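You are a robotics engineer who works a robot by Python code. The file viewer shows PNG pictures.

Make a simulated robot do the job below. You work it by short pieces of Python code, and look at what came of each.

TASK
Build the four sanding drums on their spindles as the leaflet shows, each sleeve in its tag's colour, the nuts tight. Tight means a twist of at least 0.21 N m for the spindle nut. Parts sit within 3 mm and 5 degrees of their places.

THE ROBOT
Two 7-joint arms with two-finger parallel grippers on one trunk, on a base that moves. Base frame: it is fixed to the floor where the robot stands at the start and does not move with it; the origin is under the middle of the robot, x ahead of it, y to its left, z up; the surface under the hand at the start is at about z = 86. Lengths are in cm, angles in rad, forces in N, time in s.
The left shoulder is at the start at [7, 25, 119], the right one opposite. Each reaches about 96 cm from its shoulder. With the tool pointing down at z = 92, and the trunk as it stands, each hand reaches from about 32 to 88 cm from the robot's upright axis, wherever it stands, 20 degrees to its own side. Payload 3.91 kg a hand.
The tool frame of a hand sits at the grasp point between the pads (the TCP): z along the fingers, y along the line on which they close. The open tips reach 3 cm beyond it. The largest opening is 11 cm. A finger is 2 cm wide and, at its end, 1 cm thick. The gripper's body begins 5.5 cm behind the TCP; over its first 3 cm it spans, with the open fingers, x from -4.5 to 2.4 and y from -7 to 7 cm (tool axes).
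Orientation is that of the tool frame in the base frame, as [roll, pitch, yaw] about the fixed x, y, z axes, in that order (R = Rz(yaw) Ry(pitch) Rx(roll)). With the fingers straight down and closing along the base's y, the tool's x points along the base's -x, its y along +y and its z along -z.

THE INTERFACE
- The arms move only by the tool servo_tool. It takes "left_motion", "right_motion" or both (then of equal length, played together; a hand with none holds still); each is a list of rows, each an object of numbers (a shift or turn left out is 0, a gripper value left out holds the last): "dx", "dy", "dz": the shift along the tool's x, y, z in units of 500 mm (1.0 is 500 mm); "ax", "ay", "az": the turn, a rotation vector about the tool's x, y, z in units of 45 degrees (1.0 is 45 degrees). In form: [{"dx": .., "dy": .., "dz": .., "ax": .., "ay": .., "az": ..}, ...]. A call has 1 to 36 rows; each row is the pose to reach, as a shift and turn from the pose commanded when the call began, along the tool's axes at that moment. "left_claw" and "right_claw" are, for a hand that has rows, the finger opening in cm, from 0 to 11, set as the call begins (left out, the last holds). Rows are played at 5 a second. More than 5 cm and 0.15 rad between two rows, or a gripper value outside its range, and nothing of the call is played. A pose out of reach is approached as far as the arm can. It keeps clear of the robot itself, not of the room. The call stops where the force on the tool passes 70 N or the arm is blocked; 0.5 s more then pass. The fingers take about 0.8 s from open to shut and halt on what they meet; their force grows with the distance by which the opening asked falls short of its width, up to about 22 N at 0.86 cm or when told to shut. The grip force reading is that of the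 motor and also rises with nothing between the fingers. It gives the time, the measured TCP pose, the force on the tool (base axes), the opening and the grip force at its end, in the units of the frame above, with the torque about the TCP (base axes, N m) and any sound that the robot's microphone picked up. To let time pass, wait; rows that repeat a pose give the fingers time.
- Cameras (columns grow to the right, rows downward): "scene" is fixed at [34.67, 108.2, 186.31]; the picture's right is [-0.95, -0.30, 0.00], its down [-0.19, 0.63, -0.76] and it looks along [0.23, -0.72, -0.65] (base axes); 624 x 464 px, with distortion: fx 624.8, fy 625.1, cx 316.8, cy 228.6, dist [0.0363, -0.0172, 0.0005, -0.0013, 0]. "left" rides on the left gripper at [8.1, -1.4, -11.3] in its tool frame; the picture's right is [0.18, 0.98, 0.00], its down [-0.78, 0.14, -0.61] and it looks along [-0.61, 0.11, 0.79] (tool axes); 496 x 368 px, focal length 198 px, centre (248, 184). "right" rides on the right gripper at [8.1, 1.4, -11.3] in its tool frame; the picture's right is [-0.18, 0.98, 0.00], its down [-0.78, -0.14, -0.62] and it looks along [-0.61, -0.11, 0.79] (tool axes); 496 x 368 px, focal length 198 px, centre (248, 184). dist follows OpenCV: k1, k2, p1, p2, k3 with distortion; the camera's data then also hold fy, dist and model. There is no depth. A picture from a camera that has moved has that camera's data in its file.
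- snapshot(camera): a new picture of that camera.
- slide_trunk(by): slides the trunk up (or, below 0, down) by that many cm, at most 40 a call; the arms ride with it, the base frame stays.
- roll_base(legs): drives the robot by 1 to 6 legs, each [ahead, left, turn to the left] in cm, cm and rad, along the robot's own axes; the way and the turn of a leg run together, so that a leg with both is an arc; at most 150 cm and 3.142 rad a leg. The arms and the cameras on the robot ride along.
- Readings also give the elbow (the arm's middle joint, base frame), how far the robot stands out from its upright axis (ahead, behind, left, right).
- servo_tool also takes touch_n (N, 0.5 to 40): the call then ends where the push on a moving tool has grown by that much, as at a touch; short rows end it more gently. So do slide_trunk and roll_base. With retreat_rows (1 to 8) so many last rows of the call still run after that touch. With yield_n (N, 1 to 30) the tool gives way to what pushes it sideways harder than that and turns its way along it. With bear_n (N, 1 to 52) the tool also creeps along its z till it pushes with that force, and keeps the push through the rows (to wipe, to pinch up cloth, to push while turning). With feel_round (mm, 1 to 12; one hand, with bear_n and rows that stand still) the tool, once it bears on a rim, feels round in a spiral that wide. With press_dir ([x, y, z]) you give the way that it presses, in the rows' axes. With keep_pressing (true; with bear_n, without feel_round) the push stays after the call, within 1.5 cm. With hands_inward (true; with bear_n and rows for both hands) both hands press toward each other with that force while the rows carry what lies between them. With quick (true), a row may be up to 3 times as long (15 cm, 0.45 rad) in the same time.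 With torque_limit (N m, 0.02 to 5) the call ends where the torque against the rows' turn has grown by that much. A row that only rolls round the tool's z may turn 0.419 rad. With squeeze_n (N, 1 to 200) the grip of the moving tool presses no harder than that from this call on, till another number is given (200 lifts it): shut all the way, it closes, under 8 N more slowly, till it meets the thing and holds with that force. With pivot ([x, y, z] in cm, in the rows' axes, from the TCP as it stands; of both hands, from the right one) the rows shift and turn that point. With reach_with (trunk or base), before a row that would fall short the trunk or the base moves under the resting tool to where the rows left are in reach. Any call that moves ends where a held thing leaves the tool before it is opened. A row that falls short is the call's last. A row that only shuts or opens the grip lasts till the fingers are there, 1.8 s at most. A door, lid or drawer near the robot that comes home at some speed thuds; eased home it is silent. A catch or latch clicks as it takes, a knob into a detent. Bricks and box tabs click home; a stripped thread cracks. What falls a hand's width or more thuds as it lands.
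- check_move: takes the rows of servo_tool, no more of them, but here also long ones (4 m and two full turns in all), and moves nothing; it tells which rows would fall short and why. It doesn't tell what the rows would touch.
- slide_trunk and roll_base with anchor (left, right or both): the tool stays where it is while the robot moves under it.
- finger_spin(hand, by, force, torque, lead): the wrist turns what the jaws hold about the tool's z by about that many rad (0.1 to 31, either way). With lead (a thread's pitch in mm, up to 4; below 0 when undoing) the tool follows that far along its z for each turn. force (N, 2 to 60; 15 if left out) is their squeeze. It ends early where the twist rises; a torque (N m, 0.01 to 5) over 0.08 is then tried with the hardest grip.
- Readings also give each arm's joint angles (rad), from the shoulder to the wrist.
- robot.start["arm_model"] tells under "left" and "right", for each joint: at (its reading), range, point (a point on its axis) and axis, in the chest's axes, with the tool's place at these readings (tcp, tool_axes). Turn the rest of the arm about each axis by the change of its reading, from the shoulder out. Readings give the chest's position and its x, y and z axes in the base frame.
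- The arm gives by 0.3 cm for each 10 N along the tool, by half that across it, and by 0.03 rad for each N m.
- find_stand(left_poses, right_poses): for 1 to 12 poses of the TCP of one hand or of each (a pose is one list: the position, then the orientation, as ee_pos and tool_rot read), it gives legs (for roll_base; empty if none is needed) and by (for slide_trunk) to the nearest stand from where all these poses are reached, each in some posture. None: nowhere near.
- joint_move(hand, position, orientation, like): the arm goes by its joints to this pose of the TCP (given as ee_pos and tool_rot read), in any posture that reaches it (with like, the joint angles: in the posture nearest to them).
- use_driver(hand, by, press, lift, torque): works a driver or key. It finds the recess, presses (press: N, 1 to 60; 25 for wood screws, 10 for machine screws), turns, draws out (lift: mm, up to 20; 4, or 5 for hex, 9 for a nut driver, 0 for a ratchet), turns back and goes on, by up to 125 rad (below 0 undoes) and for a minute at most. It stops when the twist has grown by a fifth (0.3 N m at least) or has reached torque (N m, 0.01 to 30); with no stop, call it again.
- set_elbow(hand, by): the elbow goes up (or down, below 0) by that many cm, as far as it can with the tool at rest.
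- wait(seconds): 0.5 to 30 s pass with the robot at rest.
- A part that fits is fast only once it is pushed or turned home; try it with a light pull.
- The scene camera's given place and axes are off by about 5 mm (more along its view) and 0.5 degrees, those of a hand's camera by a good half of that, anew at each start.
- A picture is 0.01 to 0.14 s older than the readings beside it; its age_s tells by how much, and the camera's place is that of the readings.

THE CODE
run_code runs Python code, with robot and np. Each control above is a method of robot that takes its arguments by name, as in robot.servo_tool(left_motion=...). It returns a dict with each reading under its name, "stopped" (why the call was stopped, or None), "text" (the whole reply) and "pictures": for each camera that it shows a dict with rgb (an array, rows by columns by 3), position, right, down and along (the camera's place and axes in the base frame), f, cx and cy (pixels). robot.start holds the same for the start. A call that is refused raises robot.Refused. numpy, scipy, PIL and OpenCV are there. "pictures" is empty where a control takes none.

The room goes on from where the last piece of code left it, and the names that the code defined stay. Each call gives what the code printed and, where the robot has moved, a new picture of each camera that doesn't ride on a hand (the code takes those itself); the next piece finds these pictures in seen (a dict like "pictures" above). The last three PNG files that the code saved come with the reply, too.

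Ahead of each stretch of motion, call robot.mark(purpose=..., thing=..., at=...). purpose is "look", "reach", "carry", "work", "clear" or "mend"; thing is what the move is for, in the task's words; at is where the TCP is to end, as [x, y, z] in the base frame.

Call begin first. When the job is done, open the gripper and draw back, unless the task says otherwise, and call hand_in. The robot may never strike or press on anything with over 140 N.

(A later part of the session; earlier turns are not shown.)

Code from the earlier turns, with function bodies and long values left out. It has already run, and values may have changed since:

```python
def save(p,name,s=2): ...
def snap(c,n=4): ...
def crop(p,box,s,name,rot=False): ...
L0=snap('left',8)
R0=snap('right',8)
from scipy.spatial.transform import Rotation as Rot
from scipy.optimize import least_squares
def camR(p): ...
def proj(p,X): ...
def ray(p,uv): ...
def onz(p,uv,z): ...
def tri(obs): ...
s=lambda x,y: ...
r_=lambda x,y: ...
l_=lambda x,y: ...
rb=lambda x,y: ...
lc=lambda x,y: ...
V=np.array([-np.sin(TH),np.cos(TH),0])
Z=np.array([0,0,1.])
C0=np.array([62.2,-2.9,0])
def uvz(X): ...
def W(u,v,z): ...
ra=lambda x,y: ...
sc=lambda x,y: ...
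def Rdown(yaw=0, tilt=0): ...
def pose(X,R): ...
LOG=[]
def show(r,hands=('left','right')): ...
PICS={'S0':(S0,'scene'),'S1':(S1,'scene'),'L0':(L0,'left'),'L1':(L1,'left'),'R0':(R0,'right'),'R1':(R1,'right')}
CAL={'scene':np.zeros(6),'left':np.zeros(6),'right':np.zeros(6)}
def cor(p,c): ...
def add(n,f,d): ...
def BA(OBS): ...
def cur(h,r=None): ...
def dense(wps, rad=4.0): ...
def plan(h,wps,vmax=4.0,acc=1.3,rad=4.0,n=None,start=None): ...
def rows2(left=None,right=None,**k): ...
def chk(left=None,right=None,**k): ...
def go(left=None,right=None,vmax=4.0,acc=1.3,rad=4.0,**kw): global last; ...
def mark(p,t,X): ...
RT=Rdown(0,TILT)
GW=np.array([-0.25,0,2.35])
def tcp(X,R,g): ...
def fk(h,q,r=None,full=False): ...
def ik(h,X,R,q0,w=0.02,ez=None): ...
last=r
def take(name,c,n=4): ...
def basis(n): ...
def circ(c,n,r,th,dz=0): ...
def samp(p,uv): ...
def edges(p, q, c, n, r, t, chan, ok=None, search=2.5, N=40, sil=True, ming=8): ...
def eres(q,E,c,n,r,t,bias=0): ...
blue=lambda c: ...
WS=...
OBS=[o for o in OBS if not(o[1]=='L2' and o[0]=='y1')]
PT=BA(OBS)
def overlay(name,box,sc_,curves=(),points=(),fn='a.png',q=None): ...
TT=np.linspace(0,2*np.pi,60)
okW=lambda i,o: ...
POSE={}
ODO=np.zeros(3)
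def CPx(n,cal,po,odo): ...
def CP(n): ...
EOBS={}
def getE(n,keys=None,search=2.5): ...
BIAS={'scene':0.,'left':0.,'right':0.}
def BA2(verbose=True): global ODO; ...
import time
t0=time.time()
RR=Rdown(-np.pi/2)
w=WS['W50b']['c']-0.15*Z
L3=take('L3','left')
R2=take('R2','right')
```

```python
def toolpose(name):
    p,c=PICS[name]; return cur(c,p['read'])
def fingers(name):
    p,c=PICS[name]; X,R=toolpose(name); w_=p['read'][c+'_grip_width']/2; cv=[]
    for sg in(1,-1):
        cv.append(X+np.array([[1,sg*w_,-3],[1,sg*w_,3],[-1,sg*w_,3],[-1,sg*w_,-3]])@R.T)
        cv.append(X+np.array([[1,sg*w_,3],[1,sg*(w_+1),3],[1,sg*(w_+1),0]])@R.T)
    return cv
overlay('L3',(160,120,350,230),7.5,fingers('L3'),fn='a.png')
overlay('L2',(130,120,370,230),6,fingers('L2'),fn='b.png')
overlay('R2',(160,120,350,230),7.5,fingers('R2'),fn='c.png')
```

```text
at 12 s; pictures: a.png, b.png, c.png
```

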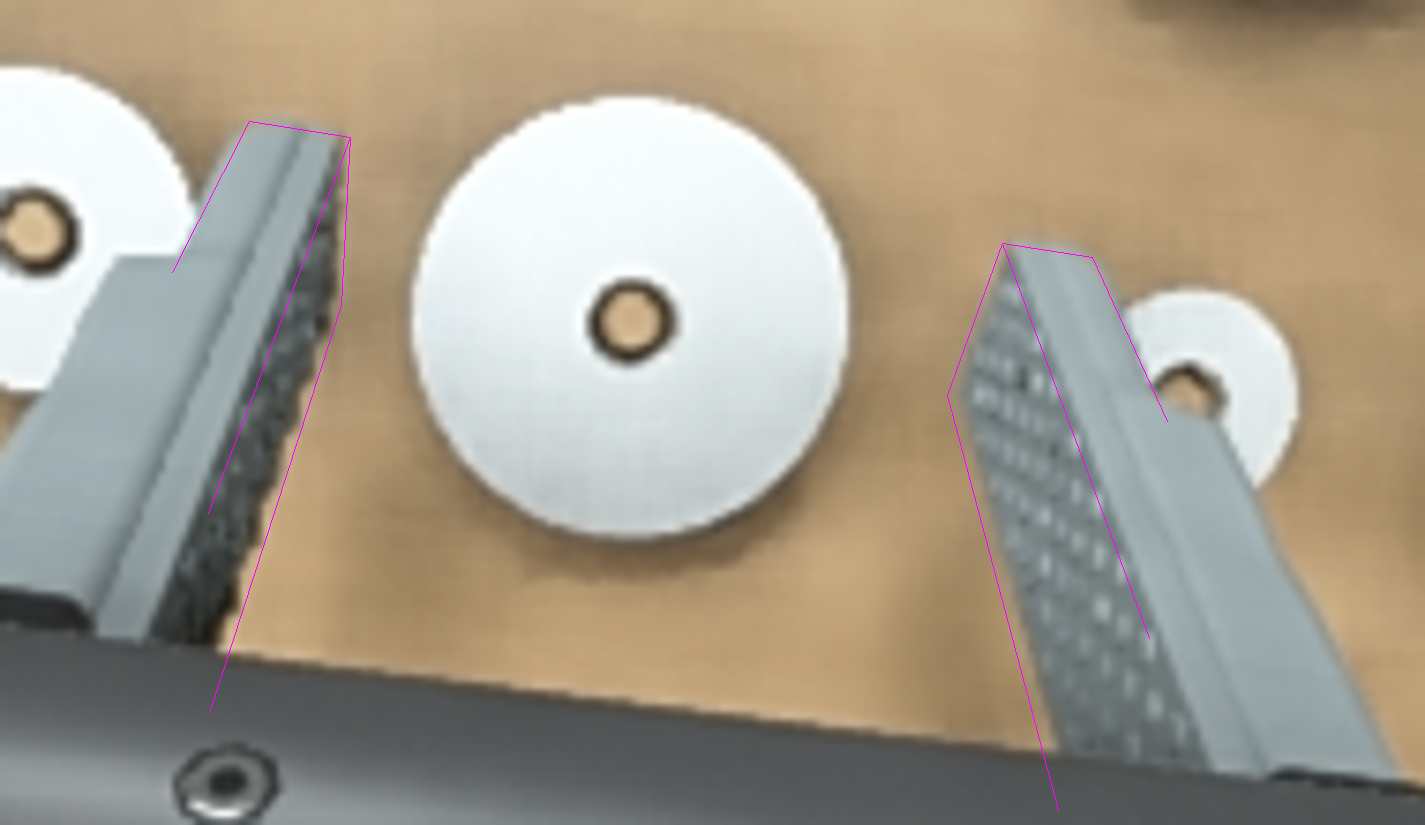

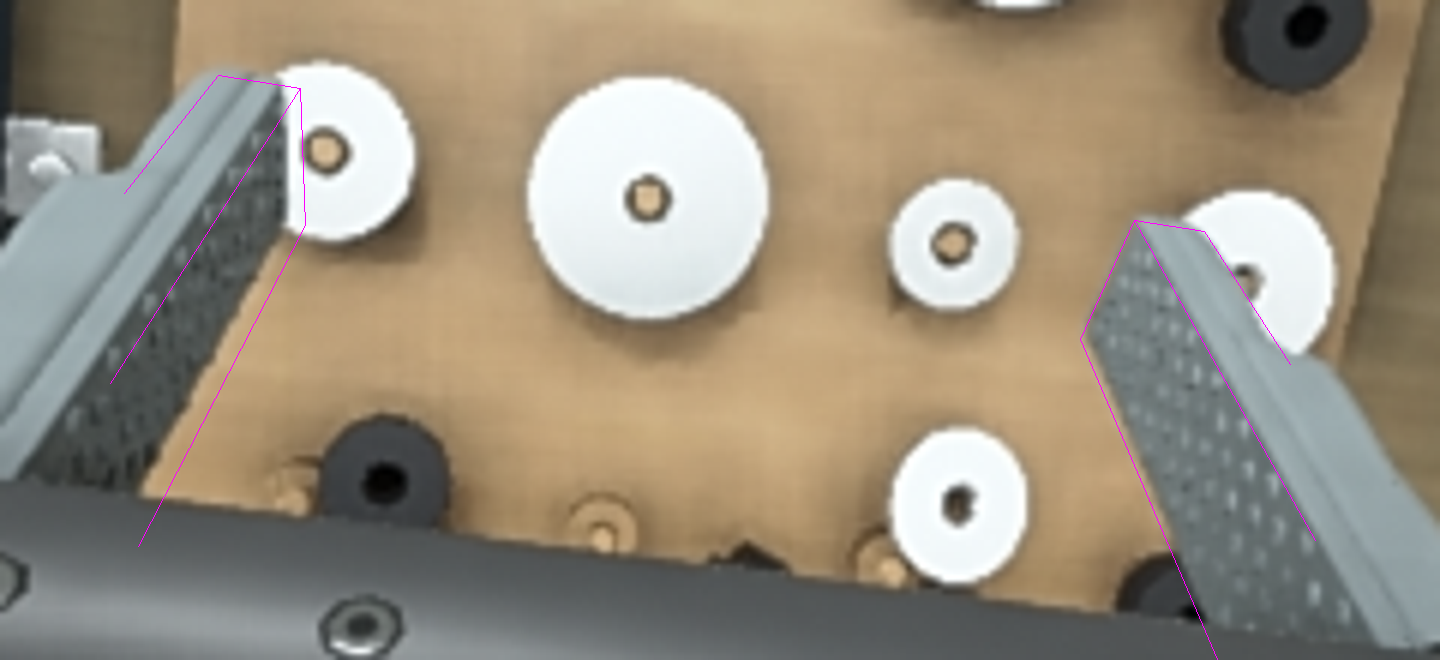

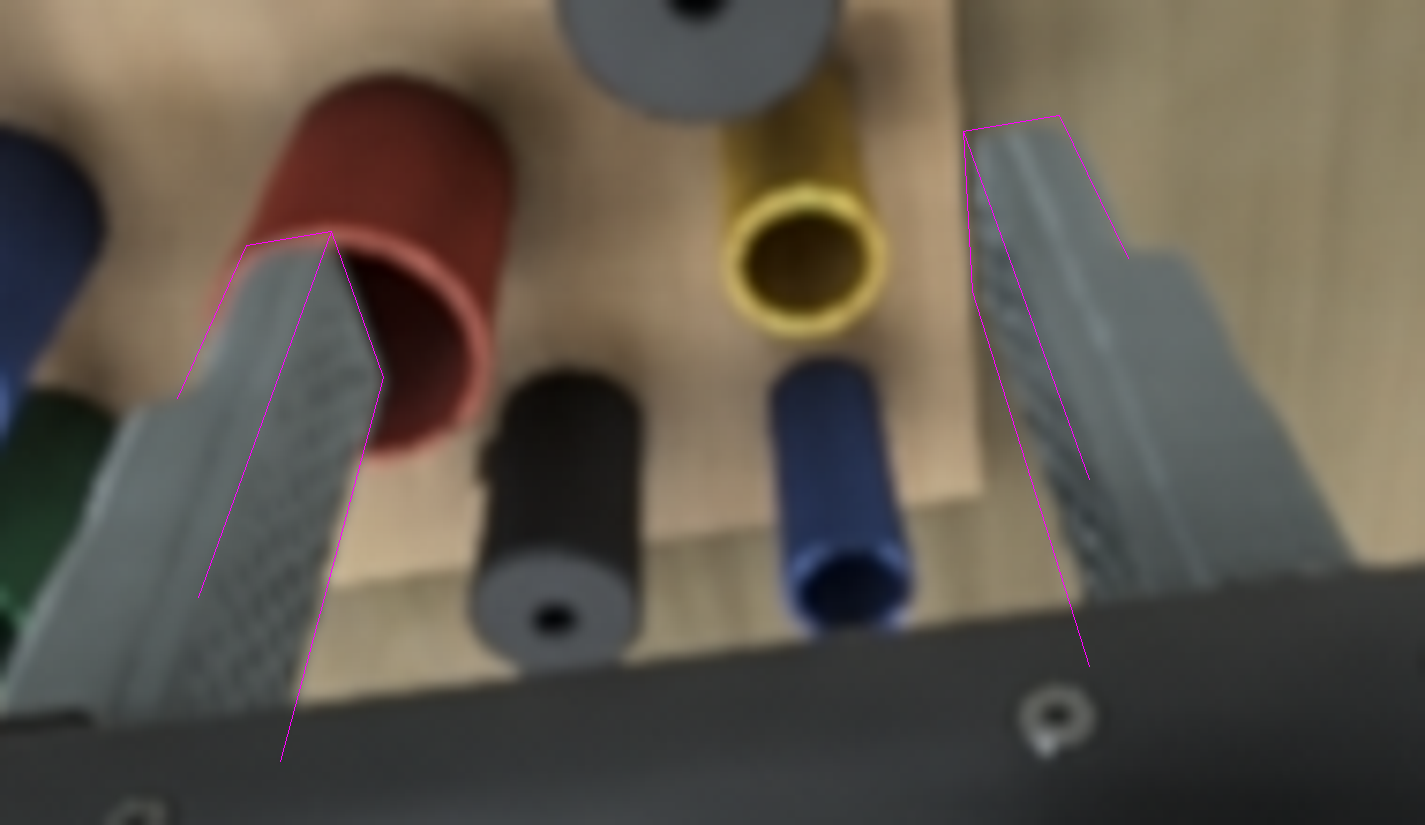

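```python
TOBS=[]  # (picture, point in tool frame, pixel, sigma)
def addT(n,box,sc_,l):
    w_=PICS[n][0]['read'][PICS[n][1]+'_grip_width']/2
    for (a,b),(x,y) in l: TOBS.append((n,np.array([a,b*w_,3.]),np.array([box[0]+x/sc_,box[1]+y/sc_]),0.4))
addT('L3',(160,120),7.5,[((1,-1),(343,132)),((1,1),(1005,240)),((-1,1),(960,388)),((-1,-1),(333,305))])
addT('L2',(130,120),6,[((1,-1),(288,85)),((1,1),(1134,218)),((-1,1),(1085,335)),((-1,-1),(288,228))])
addT('R2',(160,120),7.5,[((1,-1),(335,240)),((-1,-1),(382,378)),((1,1),(972,133)),((-1,1),(980,290))])
XRES=[]  # extra residual functions of the cameras
def BA2(verbose=True,nfev=12):
    global ODO
    cams=['scene','left','right']; ob=[o for o in OBS if o[0] not in WS]
    names=sorted({o[0] for o in ob}); idx={n:i for i,n in enumerate(names)}
    pn=[n for n in PICS if PICS[n][1]!='scene' and (any(o[1]==n for o in ob) or any(a==n for a,_ in EOBS) or any(o[0]==n for o in TOBS))]
    wk=list(WS); by={}
    for k,n,uv in ob: by.setdefault(n,[]).append((idx[k],uv))
    by={n:([i for i,_ in l],np.array([u for _,u in l])) for n,l in by.items()}
    parts=[np.concatenate([CAL[c] for c in cams]),np.concatenate([POSE.get(n,np.zeros(6)) for n in pn]),ODO,np.array([BIAS[c] for c in cams]),np.array([WS['W50a']['t']]),
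      np.concatenate([np.r_[WS[k]['c'],WS[k]['n'][:2]/WS[k]['n'][2],WS[k]['r']] for k in wk]),np.concatenate([PT[n] if n in PT else tri([(CP(m),uv) for k,m,uv in ob if k==n])[0] for n in names])]
    cut=np.cumsum([len(a) for a in parts])[:-1]
    flat=[i for i,k in enumerate(wk) if k not in('W25b','W32b')]
    groups=[[idx[k] for k in g if k in idx] for g in(['c1','c2','c3','c4','d1','d2'],['b1','b2','b3','b4'],['t1','t2','t3','t4'],['y1','y2','y3','y4'])]
    TW=[(n,toolpose(n)[0]+toolpose(n)[1]@g,uv,sg) for n,g,uv,sg in TOBS]
    def f(x,det=False):
        cal,po,odo,bi,t,ws,X=np.split(x,cut); cal=cal.reshape(3,6);po=po.reshape(-1,6);ws=ws.reshape(-1,6);X=X.reshape(-1,3)
        Q={n:CPx(n,cal[cams.index(PICS[n][1])],po[pn.index(n)] if n in pn else np.zeros(6),odo) for n in PICS if n in pn or n in('S0','S1')}
        res=[(proj(Q[n],X[i])-u).ravel()/0.4 for n,(i,u) in by.items()]; D={}
        for (n,k),E in EOBS.items():
            a=ws[wk.index(k)]; e=eres(Q[n],E,a[:3],np.r_[a[3:5],1],a[5],t[0],bi[cams.index(PICS[n][1])]); res.append(e/(.3 if n[0]=='L' else .5)); D[(n,k)]=e
        if det: return D
        for n,Xw,uv,sg in TW: res.append((proj(cor(PICS[n][0],cal[cams.index(PICS[n][1])]),Xw)[0]-uv)/sg)
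        sg=np.array([[.007]*3+[.5,.5,1],[.004]*3+[.25,.25,.6],[.004]*3+[.25,.25,.6]])
        res+=[(cal/sg).ravel(),(po/np.array([.001]*3+[.04]*3)).ravel(),odo/[.1,.1,.002],bi/.3,(t-.05)/.1,ws[flat,3:5].ravel()/.003,(ws[flat,2]-ws[flat,2].mean())/.01]
        for g in groups: res.append((X[g,2]-X[g,2].mean())/.04)
        for i in '1234': res.append((X[idx['t'+i],:2]-X[idx['b'+i],:2])/.03)
        return np.concatenate(res)
    so=least_squares(f,np.concatenate(parts),loss='soft_l1',x_scale='jac',max_nfev=nfev)
    cal,po,ODO,bi,t,ws,X=np.split(so.x,cut)
    sd=np.split(np.sqrt(np.diag(np.linalg.inv(so.jac.T@so.jac))),cut)
    for i,c in enumerate(cams): CAL[c]=cal[6*i:6*i+6];BIAS[c]=bi[i]; print(c,np.degrees(CAL[c][:3]),CAL[c][3:],'sd',np.degrees(sd[0][6*i:6*i+3]),sd[0][6*i+3:6*i+6])
    for i,n in enumerate(pn): POSE[n]=po[6*i:6*i+6]
    for i,k in enumerate(wk):
        a=ws[6*i:6*i+6]; nn=np.r_[a[3:5],1]; WS[k]=dict(c=a[:3],n=nn/np.linalg.norm(nn),r=a[5],t=t[0])
        if verbose: print(k,uvz(a[:3]),'n',uvz(C0+WS[k]['n']),'d %.2f'%(2*a[5]),'sd',sd[5][6*i:6*i+3])
    for n,i in idx.items(): PT[n]=X[3*i:3*i+3]
    D=f(so.x,True)
    if verbose:
        print('odo',ODO,'bias',bi,'t',t)
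        for n in pn: print(n,np.degrees(POSE[n][:3]),POSE[n][3:],np.round(np.sqrt(np.mean(np.concatenate([e for (a,_),e in D.items() if a==n] or [[0]])**2)),2))
BA2()
for k in ['c1','c2','b1','b2','b3','b4','t1','t2','t3','t4','y1','p1','D45','D20','D27','D35']: print(k,uvz(PT[k]))
```

```text
scene [-0.28 -0.23  0.3 ] [-0.14 -0.39  0.11] sd [0.1  0.09 0.08] [0.21 0.24 0.16]
left [ 0.04  0.09 -0.32] [ 0.04 -0.08  0.48] sd [0.07 0.07 0.07] [0.02 0.03 0.05]
right [0.12 0.1  0.18] [-0.11  0.09 -0.53] sd [0.1  0.08 0.08] [0.03 0.04 0.06]
W50a [-10.29  41.98  88.27] n [-0.  0.  1.] d 5.65 sd [0.05 0.04 0.07]
W50b [-1.76 34.46 88.27] n [ 0. -0.  1.] d 5.64 sd [0.04 0.03 0.07]
W40a [-10.27  26.93  88.27] n [0. 0. 1.] d 4.75 sd [0.04 0.04 0.07]
W40b [-1.78 49.51 88.28] n [-0.  0.  1.] d 4.73 sd [0.06 0.04 0.07]
W32a [-1.74 26.94 88.27] n [ 0. -0.  1.] d 3.94 sd [0.04 0.03 0.07]
W32b [ 4.81 43.53 87.85] n [-0.21  0.2   0.96] d 3.91 sd [0.05 0.04 0.07]
W25a [-1.77 41.99 88.27] n [-0. -0.  1.] d 3.11 sd [0.05 0.04 0.07]
W25b [-9.82 32.3  87.81] n [ 0.08 -0.34  0.94] d 3.13 sd [0.04 0.04 0.07]
odo [-0.11  0.07  0.  ] bias [0.06 0.12 0.21] t [0.03]
L0 [0.02 0.02 0.02] [-0.02  0.01 -0.04] 0.19
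L1 [-0.02 -0.02 -0.1 ] [ 0.03 -0.04  0.02] 0.14
R0 [-0.05 -0.06 -0.03] [ 0.03 -0.1   0.03] 0.19
R1 [0.04 0.04 0.08] [-0.    0.05 -0.05] 0.36
L2 [ 0.05 -0.03  0.06] [-0.04  0.08 -0.04] 0.16
L3 [-0.04  0.05 -0.01] [ 0.01 -0.01  0.03] 0.14
R2 [ 0.    0.   -0.01] [-0.   -0.    0.01] 0.0
c1 [-14.27  22.92  86.7 ]
c2 [-14.36  53.46  86.71]
b1 [-0.3  13.68 88.28]
b2 [-0.27  4.45 88.27]
b3 [-0.26 -4.75 88.26]
b4 [ -0.23 -13.95  88.26]
t1 [-0.29 13.69 98.75]
t2 [-0.27  4.45 98.76]
t3 [-0.25 -4.75 98.77]
t4 [ -0.22 -13.94  98.77]
y1 [-6.21  1.03 87.24]
p1 [-6.77 18.86 86.96]
D45 [ 15.63 -31.1   94.37]
D20 [  7.72 -28.09  94.43]
D27 [-10.26 -36.61  94.51]
D35 [ 10.12 -44.81  94.37]
at 12 s; pictures: none, as the robot has not moved
```

```python
def grip(h,wd,n=1,**kw):
    global last
    r=robot.servo_tool(**{h+'_motion':[dict(dx=0.)]*n,h+'_claw':wd},**kw); last=r; LOG.append(r); show(r,[h]); return r
w=WS['W50b']['c']-0.28*Z
r=go(left=[(tcp(w,RT,GW),RT)],vmax=1.5,acc=.7)
X,R=cur('left'); print('washer in tool',R.T@(w-X))
L4=take('L4','left',2)
r=grip('left',0)
L5=take('L5','left',3); overlay('L5',(160,110,350,230),7,[circ(WS['W50b']['c'],Z,WS['W50b']['r'],TT)]+fingers('L5'))
```

```text
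t 13.3 stopped None
left uvz [-0.88 34.35 90.22] rot [-3.141, -0.493, 2.708] F [-0.4, 0.3, 0.6] T [-0.02, 0.01, 0.0] w 6.88 gf 0.0 q [1.621, 0.932, -1.957, 1.67, 1.887, -1.599, 0.681]
washer in tool [-0.28  0.12  2.38]
t 14.4 stopped None
left uvz [-0.85 34.36 90.23] rot [-3.141, -0.495, 2.702] F [-0.1, -0.3, 0.0] T [0.03, -0.02, 0.01] w 5.49 gf 21.5 q [1.621, 0.93, -1.955, 1.667, 1.887, -1.604, 0.674]
at 14 s; pictures: scene, a.png
```

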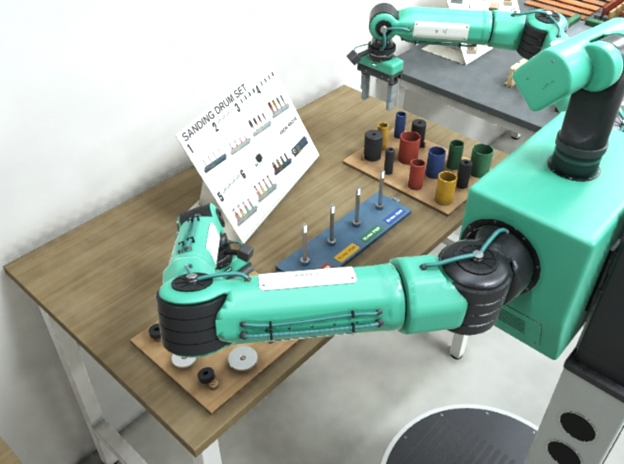

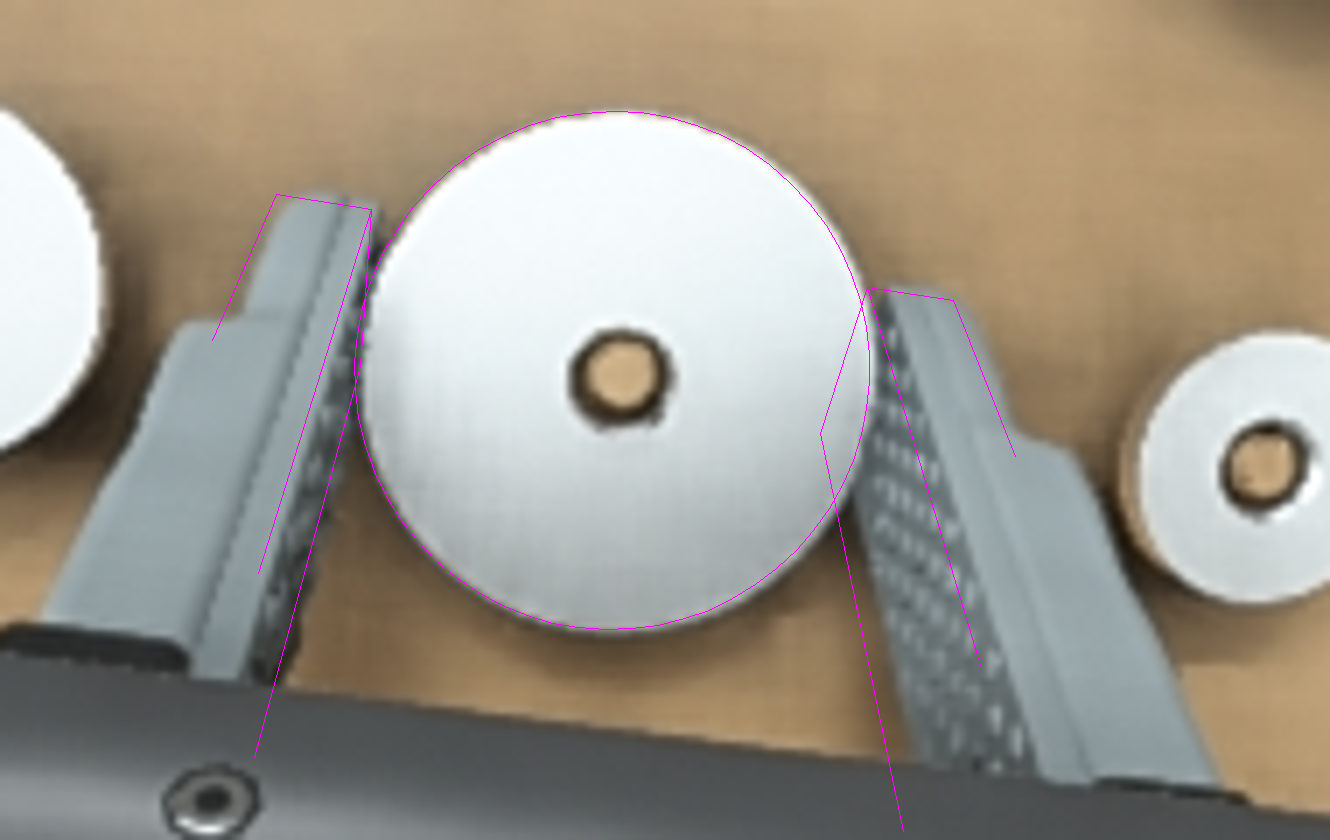

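```python
SP={i:PT['t%d'%i].copy() for i in(1,2,3,4)}
X,R=cur('left'); G=R.T@(WS['W50b']['c']-X); G[1]=0; NW=R.T@Z   # top centre of the held washer in the tool frame
print(G,NW)
def over(i,h): return SP[i]+h*Z
mark('carry','50 mm lower washer',tcp(W(-.3,13.7,89),R,G))
wp=[(X+4*Z,R),(tcp(over(1,3.3)+8*V,R,G),R),(tcp(over(1,3.0),R,G),R),(tcp(over(1,1.7),R,G),R)]
chk(left=wp)
r=go(left=wp,rad=3)
L6=take('L6','left'); save(L6,'b.png',3)
X,R=cur('left'); print(uvz(X+R@G),uvz(SP[1]))
overlay('L6',(160,110,350,230),7,[circ(X+R@G,R@NW,WS['W50b']['r'],TT),circ(SP[1],Z,.5,TT)])
```

```text
[-0.13  0.    2.16] [ 0.48 -0.   -0.88]
every row is in reach
t 17.6 stopped None
left uvz [  0.6   13.83 102.36] rot [-3.14, -0.494, 2.703] F [-0.1, -0.1, -0.4] T [0.01, -0.03, 0.02] w 5.49 gf 22.3 q [1.765, 0.559, -1.829, 1.655, 2.147, -1.653, 1.037]
[ -0.31  13.83 100.4 ] [-0.29 13.69 98.75]
at 18 s; pictures: scene, b.png, a.png
```

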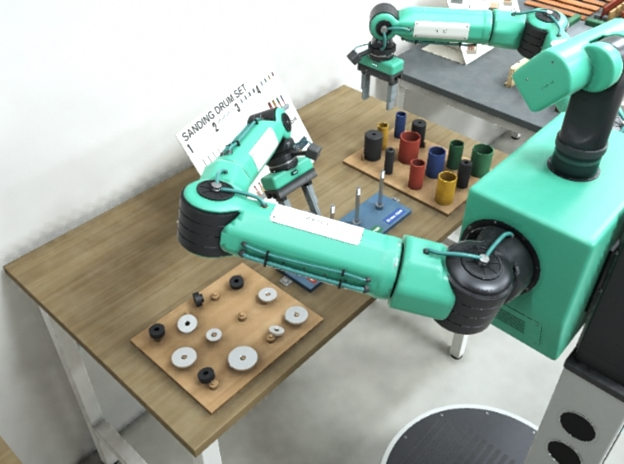

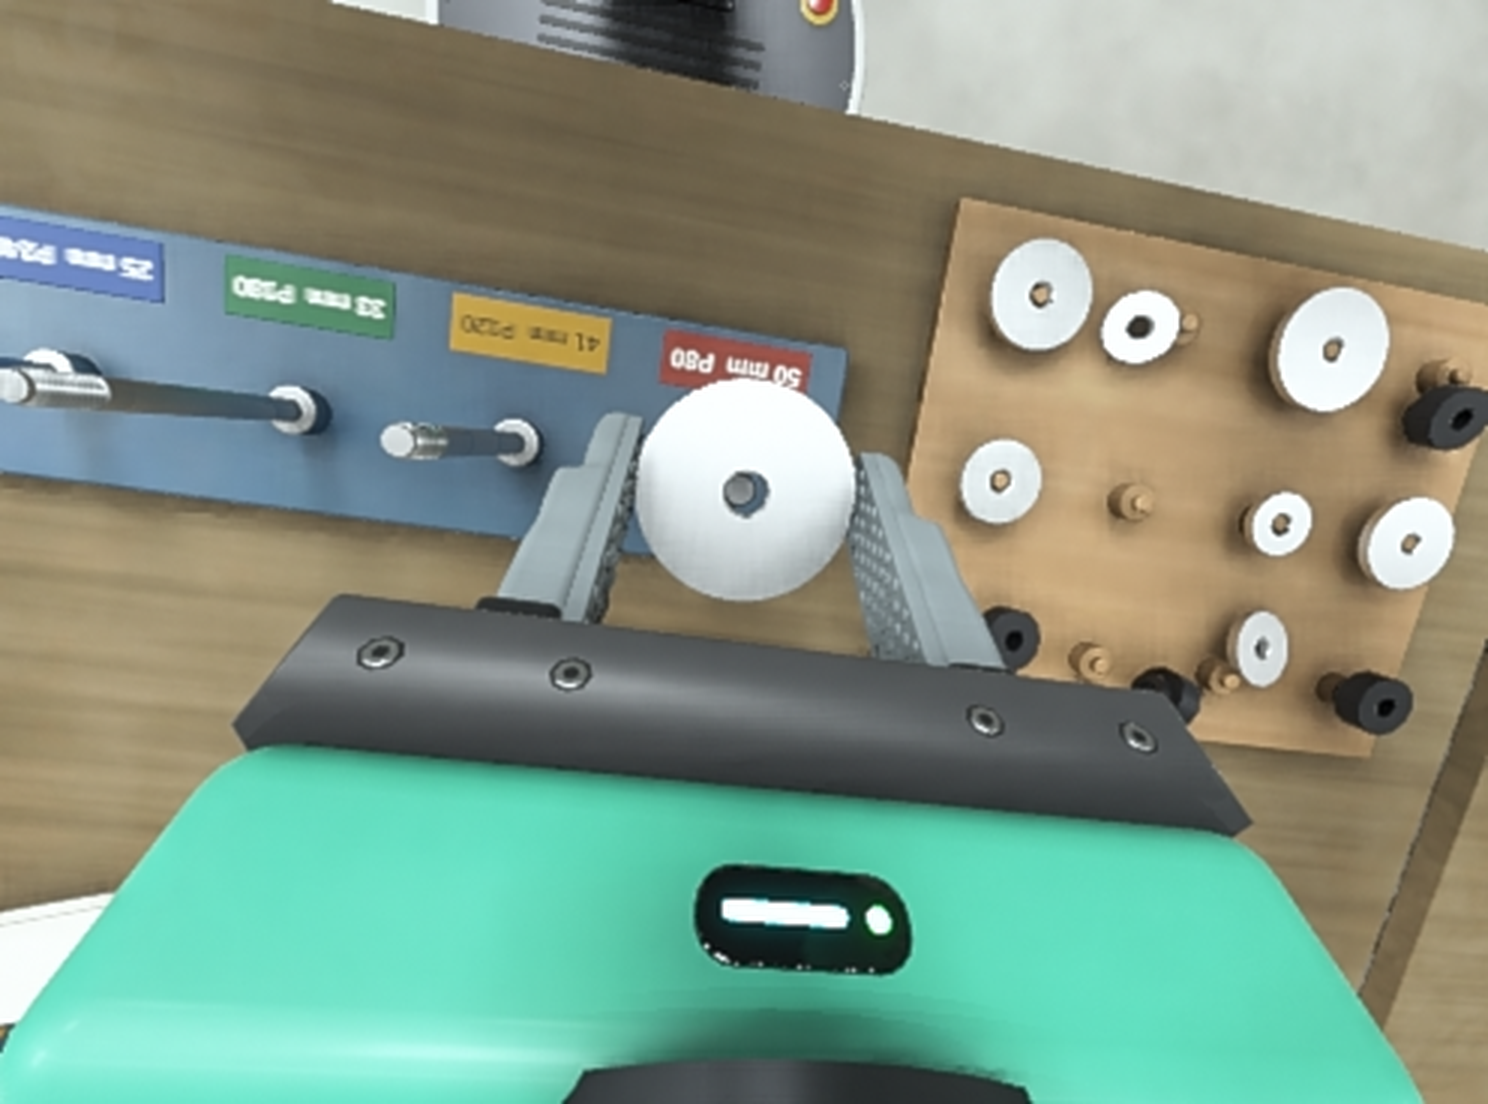

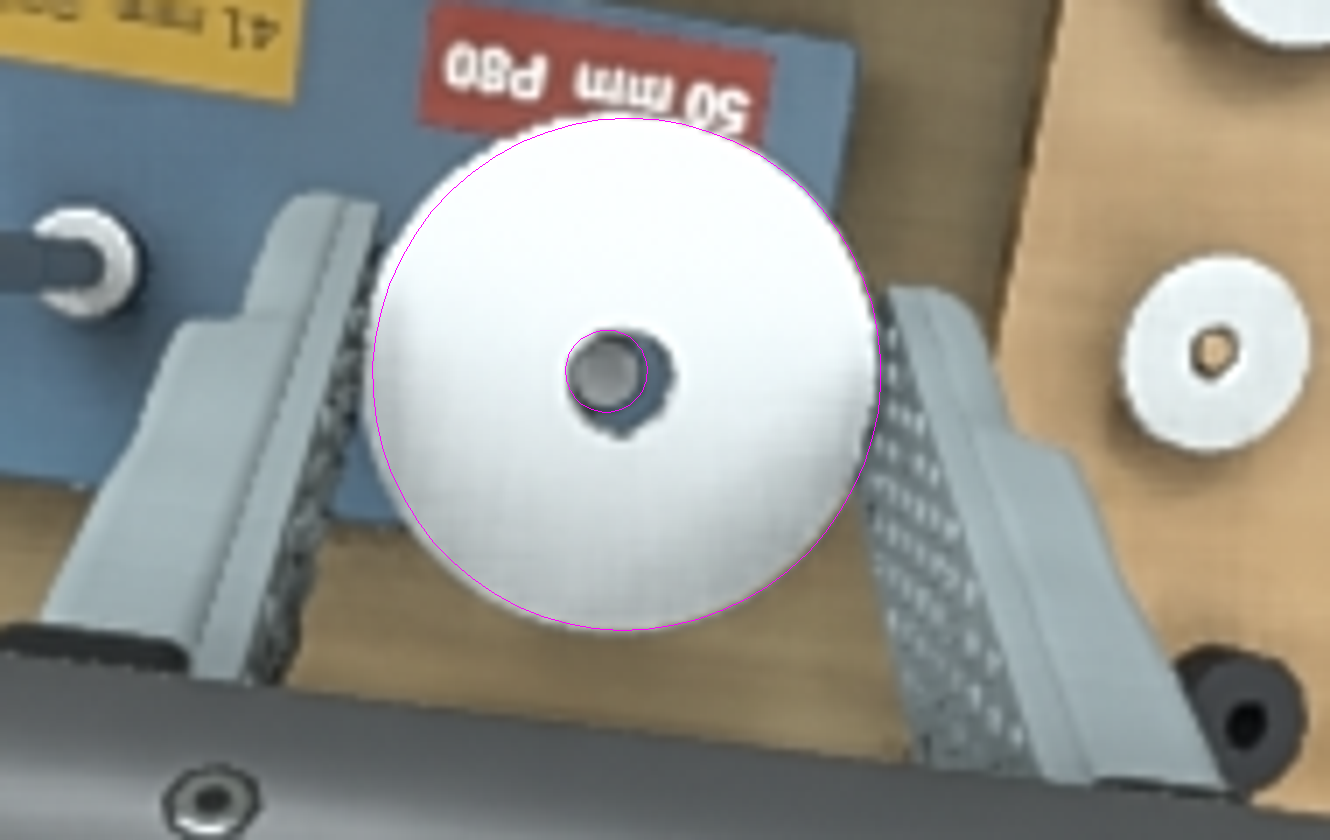

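```python
def fit_held(name,G,NW,r0,chan=blue,ok=None,search=3,free_n=False,free_r=True,plot=True):
    X,R=toolpose(name); p=PICS[name][0]; q=CP(name); c=X+R@G; n=R@NW; a,b,_=basis(n); x=np.array([0,0,r0,0,0.])
    for it in range(3):
        E=edges(p,q,c+a*x[0]+b*x[1],n+a*x[3]+b*x[4],x[2],0,chan,ok,search if it<2 else 1.5,N=72,sil=False)
        so=least_squares(lambda x:np.r_[eres(q,E,c+a*x[0]+b*x[1],n+a*x[3]+b*x[4],x[2],0,.1)/.2,x[3:]/(.2 if free_n else .001),(x[2]-r0)/(1 if free_r else .001)],x,loss='cauchy'); x=so.x
    c2=c+a*x[0]+b*x[1]; n2=n+a*x[3]+b*x[4]; n2/=np.linalg.norm(n2)
    print('held: shift',x[:2],'d %.3f'%(2*x[2]),'tilt deg',np.degrees(x[3:]),'n',len(E),'med res',np.median(abs(so.fun[:-3]))*.2)
    return R.T@(c2-X),R.T@n2,x[2],E
okH=lambda i,o:(i[2]>150 and i[2]-o[2]>40)
G,NW,rr,E=fit_held('L6',G,NW,2.82,ok=okH)
print(G,uvz(X+R@G),uvz(onz(CP('L6'),(160+620/7,110+378/7),100.4)),uvz(onz(CP('L6'),(160+605/7,110+372/7),98.75)))
for i,uv in((2,(399/3,440/3)),(3,(11/3,384/3))): print(i,uvz(onz(CP('L6'),uv,98.76)),uvz(SP[i]))
sp=(onz(CP('L6'),(160+605/7,110+372/7),98.75)+SP[1])/2
r=go(left=[(tcp(sp+1.0*Z,R,G),R),(tcp([sp[0],sp[1],88.65],R,G),R)],vmax=.5,acc=.25,rad=.3,touch_n=6) if False else None
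print(len(plan('left',[(tcp(sp+1.0*Z,R,G),R),(tcp([sp[0],sp[1],88.65],R,G),R)],vmax=.5,acc=.25,rad=.3)))
r=go(left=[(tcp(sp+1.0*Z,R,G),R),(tcp([sp[0],sp[1],88.65],R,G),R)],vmax=.5,acc=.25,rad=.3,touch_n=6)
X,R=cur('left'); print('washer top',uvz(X+R@G))
L7=take('L7','left',2); crop(L7,(100,80,400,250),4.5,'a.png')
```

```text
held: shift [-0.  -0.1] d 5.707 tilt deg [0. 0.] n 70 med res 0.08361163507427233
[-0.13 -0.1   2.16] [ -0.31  13.74 100.4 ] [ -0.34  13.71 100.4 ] [-0.28 13.67 98.75]
2 [-0.27  4.42 98.76] [-0.27  4.45 98.76]
3 [-0.25 -4.88 98.76] [-0.25 -4.75 98.77]
26
t 23.1 stopped None
left uvz [ 0.59 13.58 90.75] rot [-3.139, -0.494, 2.699] F [1.0, -1.7, 5.1] T [-0.01, 0.0, 0.01] w 5.49 gf 22.2 q [1.604, 0.527, -1.913, 1.607, 2.016, -1.503, 0.979]
washer top [-0.32 13.48 88.79]
at 23 s; pictures: scene, a.png
```

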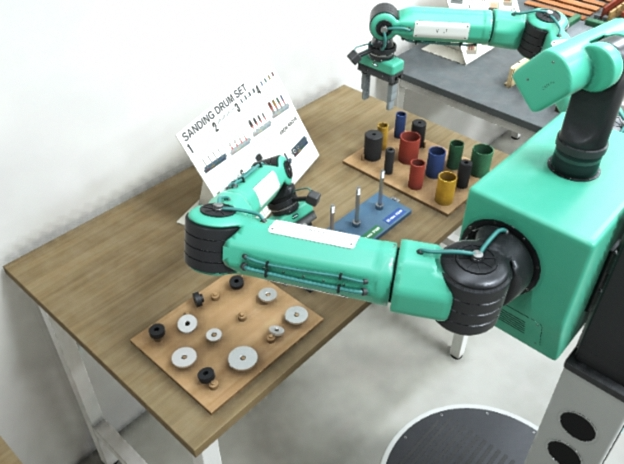

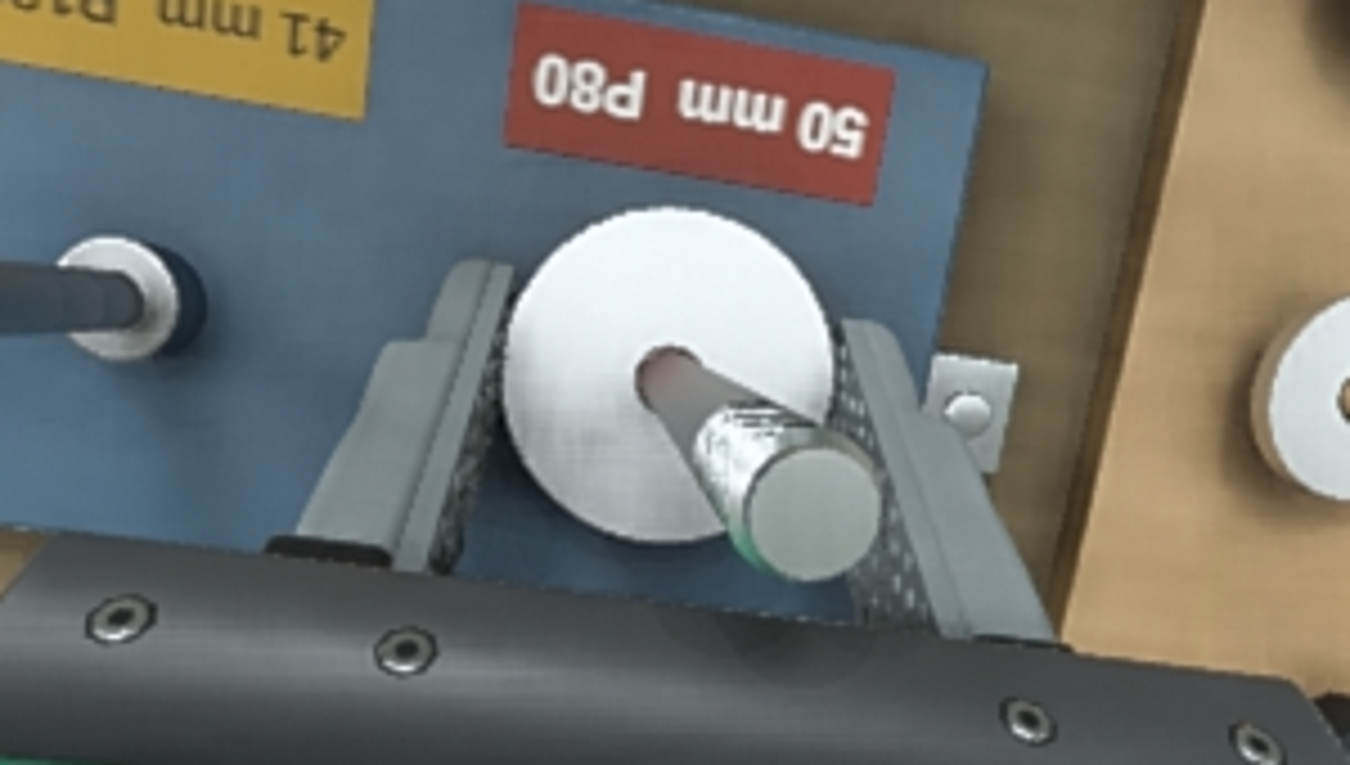

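```python
print('sp1 top from close',uvz(onz(CP('L7'),(100+814/4.5,80+514/4.5),98.76)),'b2',uvz(onz(CP('L7'),(100+115/4.5,80+298/4.5),88.27)))
def go(left=None,right=None,vmax=4.0,acc=1.3,rad=4.0,hold=0,tail=0,**kw):
    global last
    a=rows2(left,right,vmax=vmax,acc=acc,rad=rad)
    a={k:[dict(dx=0.)]*hold+v+[v[-1]]*tail for k,v in a.items()}
    r=robot.servo_tool(**a,**kw); last=r; LOG.append(r)
    show(r,[h for h,w in(('left',left),('right',right)) if w is not None])
    for ln in r['text'].split('\n'):
        if any(w in ln.lower() for w in('sound','heard','short','micro','thud','click')): print('  >>',ln)
    return r
def to_washer(k,claw,clear=101.3):
    X,R=cur('left'); w=WS[k]['c']-0.28*Z; a=X+R@GW
    mark('clear','lower washer',X+Z*(clear-a[2]))
    up=np.r_[a[:2],clear+2.0]; ab=np.r_[w[:2],97.]
    mid=up+(ab-up)*.45; mid[2]=clear+1
    mark('reach',{'W40b':'41','W32a':'33','W25a':'25'}[k]+' mm lower washer',tcp(w,RT,GW))
    return [(tcp(up,RT,GW),RT),(tcp(mid,RT,GW),RT),(tcp(ab,RT,GW),RT),(tcp(w+2.5*Z,RT,GW),RT)]
wp=to_washer('W40b',6.4); chk(left=wp,rad=[2.5,8,5])
r=go(left=wp,rad=[2.5,8,5],hold=2,left_claw=6.4)
L8=take('L8','left'); overlay('L8',(100,40,400,240),4.5,[circ(w_['c'],w_['n'],w_['r'],TT) for w_ in WS.values()])
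```

```text
sp1 top from close [-0.16 13.87 98.76] b2 [-0.22  4.5  88.27]
every row is in reach
t 28.6 stopped None
left uvz [-1.06 49.71 92.53] rot [3.137, -0.486, 2.713] F [-0.5, -1.3, 0.1] T [0.02, 0.02, -0.01] w 6.41 gf 0.0 q [1.669, 1.134, -1.955, 1.52, 1.798, -1.73, 0.361]
at 29 s; pictures: scene, a.png
```

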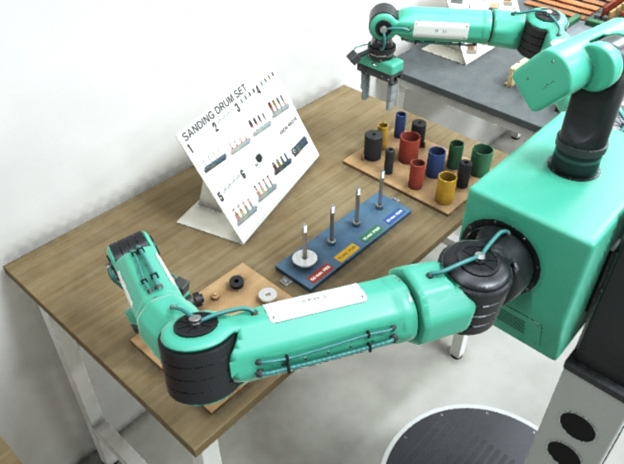

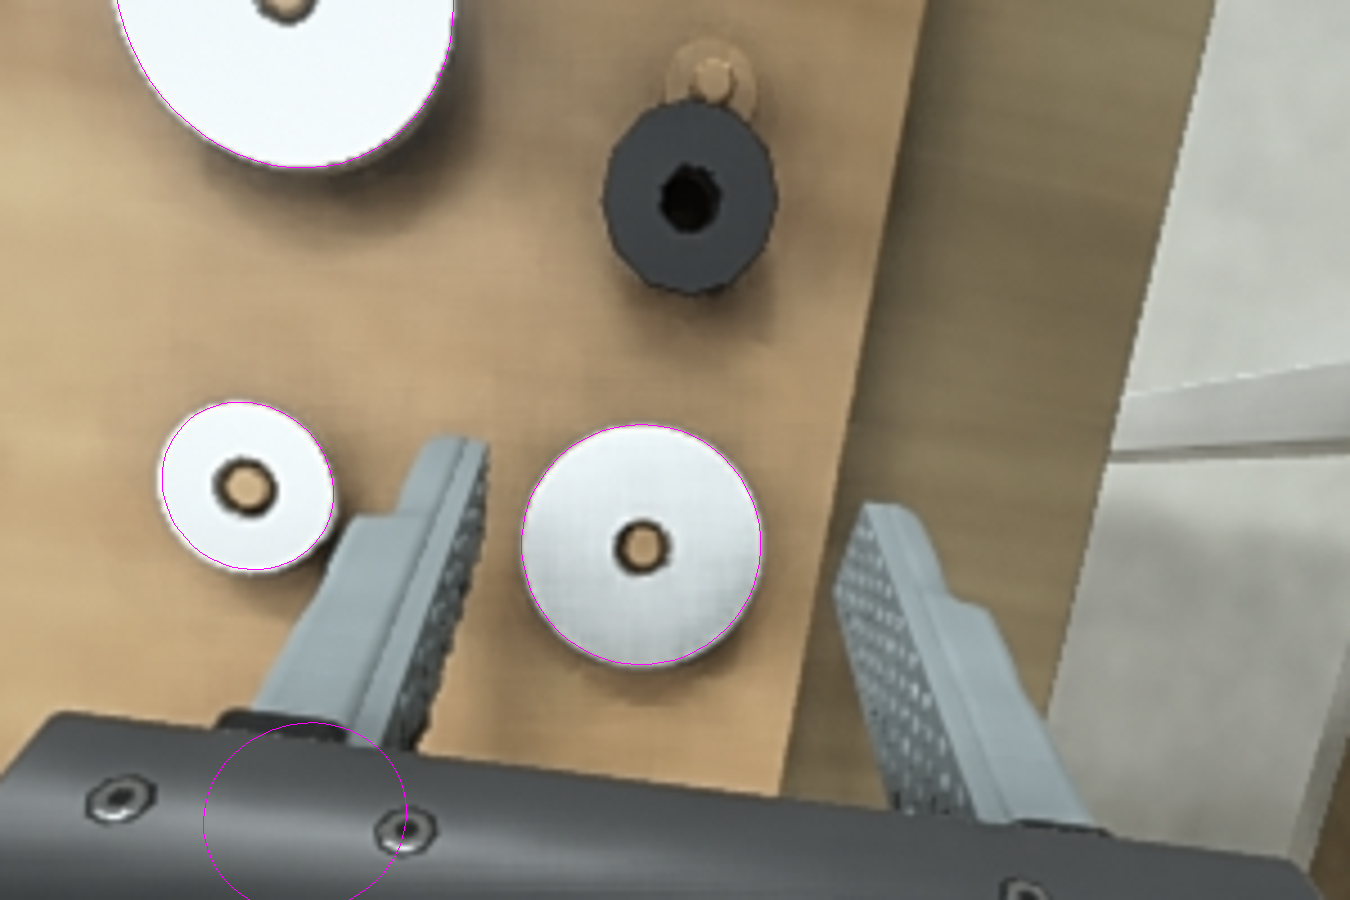

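```python
r=robot.snapshot(camera='left'); print(r.keys()); print(r['text'])
for n in ['L2','L3','L4','L5','L6','L7','L8']:
    p=PICS[n][0]; X,R=toolpose(n); print(n,R.T@(p['position']-X),np.round(camR(p)@R,4).ravel())
```

```text
dict_keys(['stopped', 'text', 'taken', 'pictures'])
taken
L2 [  8.05  -1.59 -11.17] [ 0.18  0.98 -0.   -0.78  0.14 -0.61 -0.6   0.11  0.79]
L3 [  8.02  -1.53 -11.24] [ 0.18  0.98  0.   -0.77  0.14 -0.62 -0.61  0.11  0.79]
L4 [  8.13  -1.4  -11.18] [ 0.18  0.98  0.   -0.77  0.14 -0.62 -0.61  0.11  0.79]
L5 [  8.09  -1.4  -11.12] [ 0.18  0.98  0.   -0.78  0.14 -0.62 -0.61  0.11  0.79]
L6 [  8.19  -1.72 -11.25] [ 0.18  0.98 -0.   -0.78  0.14 -0.62 -0.61  0.11  0.79]
L7 [  8.09  -1.36 -11.29] [ 0.18  0.98 -0.   -0.78  0.14 -0.62 -0.61  0.11  0.79]
L8 [  8.12  -1.44 -11.4 ] [ 0.18  0.98  0.   -0.77  0.14 -0.62 -0.61  0.11  0.79]
at 29 s; pictures: none, as the robot has not moved
```

```python
print(last['pictures'].keys(), robot.start['pictures'].keys())
np.set_printoptions(precision=3)
for h,p in(('left',L0),('right',R0)):
    X,R=cur(h,robot.start); print(h,R.T@(p['position']-X),Rot.from_matrix((camR(p)@R).T).as_euler('xyz'))
for n in ['L2','L3','L4','L5','L6','L7','L8','R2']:
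    p=PICS[n][0]; X,R=toolpose(n); print(n,Rot.from_matrix((camR(p)@R).T).as_euler('xyz'))
for i in range(3):
    p=robot.snapshot(camera='left')['pictures']['left']; print(p['position'],p['right'],p['age_s'])
print(L8['position'])
```

```text
dict_keys([]) dict_keys(['scene', 'right', 'left'])
left [  8.004  -1.441 -11.412] [-0.663 -0.002  1.394]
right [  7.983   1.548 -11.337] [-0.666  0.001  1.751]
L2 [-0.659  0.001  1.395]
L3 [-0.664 -0.     1.391]
L4 [-0.664 -0.001  1.392]
L5 [-0.664 -0.     1.393]
L6 [-0.664  0.001  1.392]
L7 [-0.664  0.     1.391]
L8 [-0.665 -0.002  1.393]
R2 [-0.664 -0.     1.749]
[ 79.97  42.01 106.4 ] [0.268 0.96  0.084] 0.032
[ 79.97  42.01 106.4 ] [0.268 0.96  0.084] 0.032
[ 79.97  42.01 106.4 ] [0.268 0.96  0.084] 0.032
[ 79.97  42.01 106.4 ]
at 29 s; pictures: none, as the robot has not moved
```

```python
for h in('left','right'):
    p=robot.start['pictures'][h]; X,R=cur(h,robot.start); print(h,p['position'],R.T@(p['position']-X),Rot.from_matrix((camR(p)@R).T).as_euler('xyz'))
print(L0['position'],R0['position'])
for n in ['R1','R2']: print(PICS[n][0]['position'])
print([np.array(r_['right_ee_pos']) for r_ in LOG])
print(robot.snapshot(camera='right')['pictures']['right']['position'])
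print(LOG[-1]['text'])
```

```text
left [ 39.8   45.28 132.85] [  8.004  -1.441 -11.412] [-0.663 -0.002  1.394]
right [ 42.11   0.4  130.81] [  7.983   1.548 -11.337] [-0.666  0.001  1.751]
[ 39.8   45.28 132.85] [ 42.11   0.4  130.81]
[ 53.64   1.86 130.65]
[ 67.82 -30.44 118.61]
[array([ 63.02, -36.95, 107.51]), array([ 63.03, -36.95, 107.49]), array([ 63.03, -36.96, 107.49]), array([ 63.1 , -36.98, 107.37]), array([ 63.06, -36.99, 107.38]), array([ 63.23, -37.13, 107.32])]
[ 67.85 -30.43 118.6 ]
time: 28.6
left_ee_pos: [82.28, 42.59, 92.53]
left_tool_rot: [3.137, -0.486, 2.713]
left_contact_force: [-0.5, -1.3, 0.1]
left_torque: [0.02, 0.02, -0.01]
left_grip_width: 6.41
left_gripper_force: 0.0
left_joint angles: [1.669, 1.134, -1.955, 1.52, 1.798, -1.73, 0.361]
left_elbow: [63.92, 63.1, 120.18]
right_ee_pos: [63.23, -37.13, 107.32]
right_tool_rot: [-3.141, -0.003, 1.134]
right_contact_force: [0.1, -0.2, 0.4]
right_torque: [0.02, -0.01, 0.01]
right_grip_width: 7.01
right_gripper_force: 0.0
right_joint angles: [1.799, 0.784, -1.733, 1.452, -1.412, 1.585, -0.911]
right_elbow: [25.91, -43.11, 125.57]
left joints allow a turn about the tool's z of: [3.316, -2.618]
trunk travel left (down, up): [-62.5, 31.5]
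robot x, y, heading: [14.88, 18.77, -0.436]
stands out: [72.7, 29.0, 67.9, 59.5]
chest position: [15.69, 18.87, 119.11]
chest axes: [[0.9073, -0.4204, -0.0041], [0.4204, 0.9073, -0.0005], [0.0039, -0.0012, 1.0]]
at 29 s; pictures: none, as the robot has not moved
```

```python
MOUNT={'left':(np.array([8.1,-1.4,-11.3]),Rot.from_euler('xyz',[-.664,0,1.3925]).as_matrix()),'right':(np.array([8.1,1.4,-11.3]),Rot.from_euler('xyz',[-.664,0,np.pi-1.3925]).as_matrix())}
def tool_of(p,h):
    t,M=MOUNT[h]; R=camR(p).T@M.T; return p['position']-R@t,R
def toolpose(name): return tool_of(*PICS[name])
def cur(h,r=None):
    if r is not None: return np.array(r[h+'_ee_pos'],float),Rot.from_euler('xyz',r[h+'_tool_rot']).as_matrix()
    return tool_of(robot.snapshot(camera=h)['pictures'][h],h)
def show(r,hands=('left','right')):
    print('t',r.get('time'),'stopped',r.get('stopped'))
    for h in hands:
        X,R=cur(h)
        print(h,'uvz',uvz(X),'rot',Rot.from_matrix(R).as_euler('xyz'),'F',uvz(C0+np.array(r[h+'_contact_force'])).round(1),'T',r[h+'_torque'],'w',r[h+'_grip_width'],'gf',r[h+'_gripper_force'],'q',np.round(r[h+'_joint angles'],2))
for n in ['L2','L3','L4','L5','L6','L7','L8']: print(n,uvz(toolpose(n)[0]))
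getE('L8',['W40b','W25a','W50a']); getE('L4',['W50b','W25a','W32a','W40a','W25b','W50a']); getE('L6',[k for k in WS if k!='W50b'])
add('L6',lambda x,y:(x/3,y/3),dict(t2=(399,440),t3=(11,384),c1=(962,198),c4=(1369,757),N2=(1385,707),N3=(1013,639),N1=(1461,417),y1=(451,294),y2=(612,318),y3=(607,373),y4=(449,349),b3=(294,410)))
add('L6',lambda x,y:(160+x/7,110+y/7),dict(t1=(605,372),b2=(82,263)))
add('L7',lambda x,y:(100+x/4.5,80+y/4.5),dict(t1=(814,514),b2=(115,298),y3=(362,120)))
add('L8',lambda x,y:(100+x/4.5,40+y/4.5),dict(N1=(690,198),pegN1=(713,77)))
BA2(nfev=8)
for k in ['c1','c2','b1','b2','b3','b4','t1','t2','t3','t4','y1','p1','N1','N2','N3']: print(k,uvz(PT[k]))
```

```text
L2 [ -0.645  34.734 103.437]
L3 [-1.149 34.342 94.165]
L4 [-0.954 34.339 90.131]
L5 [-0.938 34.349 90.066]
L6 [  0.489  13.535 102.359]
L7 [ 0.583 13.63  90.737]
L8 [-1.017 49.646 92.629]
scene [-0.286 -0.228  0.31 ] [-0.148 -0.397  0.103] sd [0.092 0.086 0.072] [0.214 0.241 0.175]
left [ 0.039  0.091 -0.331] [ 0.033 -0.085  0.496] sd [0.061 0.051 0.072] [0.065 0.028 0.104]
right [0.123 0.103 0.183] [-0.068  0.093 -0.535] sd [0.099 0.081 0.077] [0.07  0.037 0.106]
W50a [-10.294  41.982  88.283] n [-0.003  0.002  1.   ] d 5.64 sd [0.04  0.065 0.108]
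W50b [-1.76  34.469 88.281] n [ 0.    -0.001  1.   ] d 5.63 sd [0.037 0.061 0.109]
W40a [-10.273  26.927  88.287] n [-0.     0.002  1.   ] d 4.74 sd [0.034 0.059 0.108]
W40b [-1.784 49.513 88.29 ] n [ 0.    -0.001  1.   ] d 4.72 sd [0.047 0.068 0.11 ]
W32a [-1.74  26.941 88.281] n [0.002 0.    1.   ] d 3.93 sd [0.034 0.058 0.109]
W32b [ 4.821 43.526 87.848] n [-0.211  0.205  0.956] d 3.91 sd [0.046 0.066 0.112]
W25a [-1.77  41.992 88.29 ] n [0.002 0.002 1.   ] d 3.12 sd [0.041 0.064 0.109]
W25b [-9.827 32.305 87.806] n [ 0.071 -0.354  0.932] d 3.14 sd [0.035 0.061 0.108]
odo [-0.103  0.062  0.   ] bias [0.084 0.137 0.236] t [0.008]
L0 [0.025 0.015 0.037] [-0.009  0.024 -0.051] 0.2
L1 [-0.014 -0.023 -0.094] [ 0.034 -0.03  -0.   ] 0.15
R0 [-0.04  -0.044 -0.025] [ 0.012 -0.087  0.028] 0.2
R1 [0.044 0.052 0.087] [-0.017  0.059 -0.044] 0.37
L2 [ 0.054 -0.045  0.067] [-0.03   0.087 -0.069] 0.17
L3 [-0.028  0.034  0.008] [ 0.016 -0.005 -0.008] 0.13
R2 [ 0.002  0.014 -0.007] [-0.012 -0.     0.002] 0.0
L4 [0.01  0.068 0.007] [-0.056 -0.002  0.062] 0.15
L6 [ 0.059  0.022 -0.091] [0.007 0.024 0.028] 0.14
L7 [ 0.019 -0.023  0.004] [-0.066 -0.046  0.032] 0.0
L8 [-0.028 -0.01  -0.004] [-0.015 -0.044  0.139] 0.27
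c1 [-14.262  22.925  86.718]
c2 [-14.362  53.463  86.734]
b1 [-0.276 13.713 88.306]
b2 [-0.262  4.452 88.288]
b3 [-0.25  -4.735 88.262]
b4 [ -0.23  -13.927  88.277]
t1 [-0.272 13.706 98.782]
t2 [-0.257  4.458 98.818]
t3 [-0.249 -4.733 98.845]
t4 [ -0.222 -13.916  98.831]
y1 [-6.178  1.014 87.267]
p1 [-6.766 18.862 86.981]
N1 [-8.138 49.34  88.733]
N2 [ 6.665 49.412 89.58 ]
N3 [ 5.769 29.075 88.661]
at 29 s; pictures: none, as the robot has not moved
```

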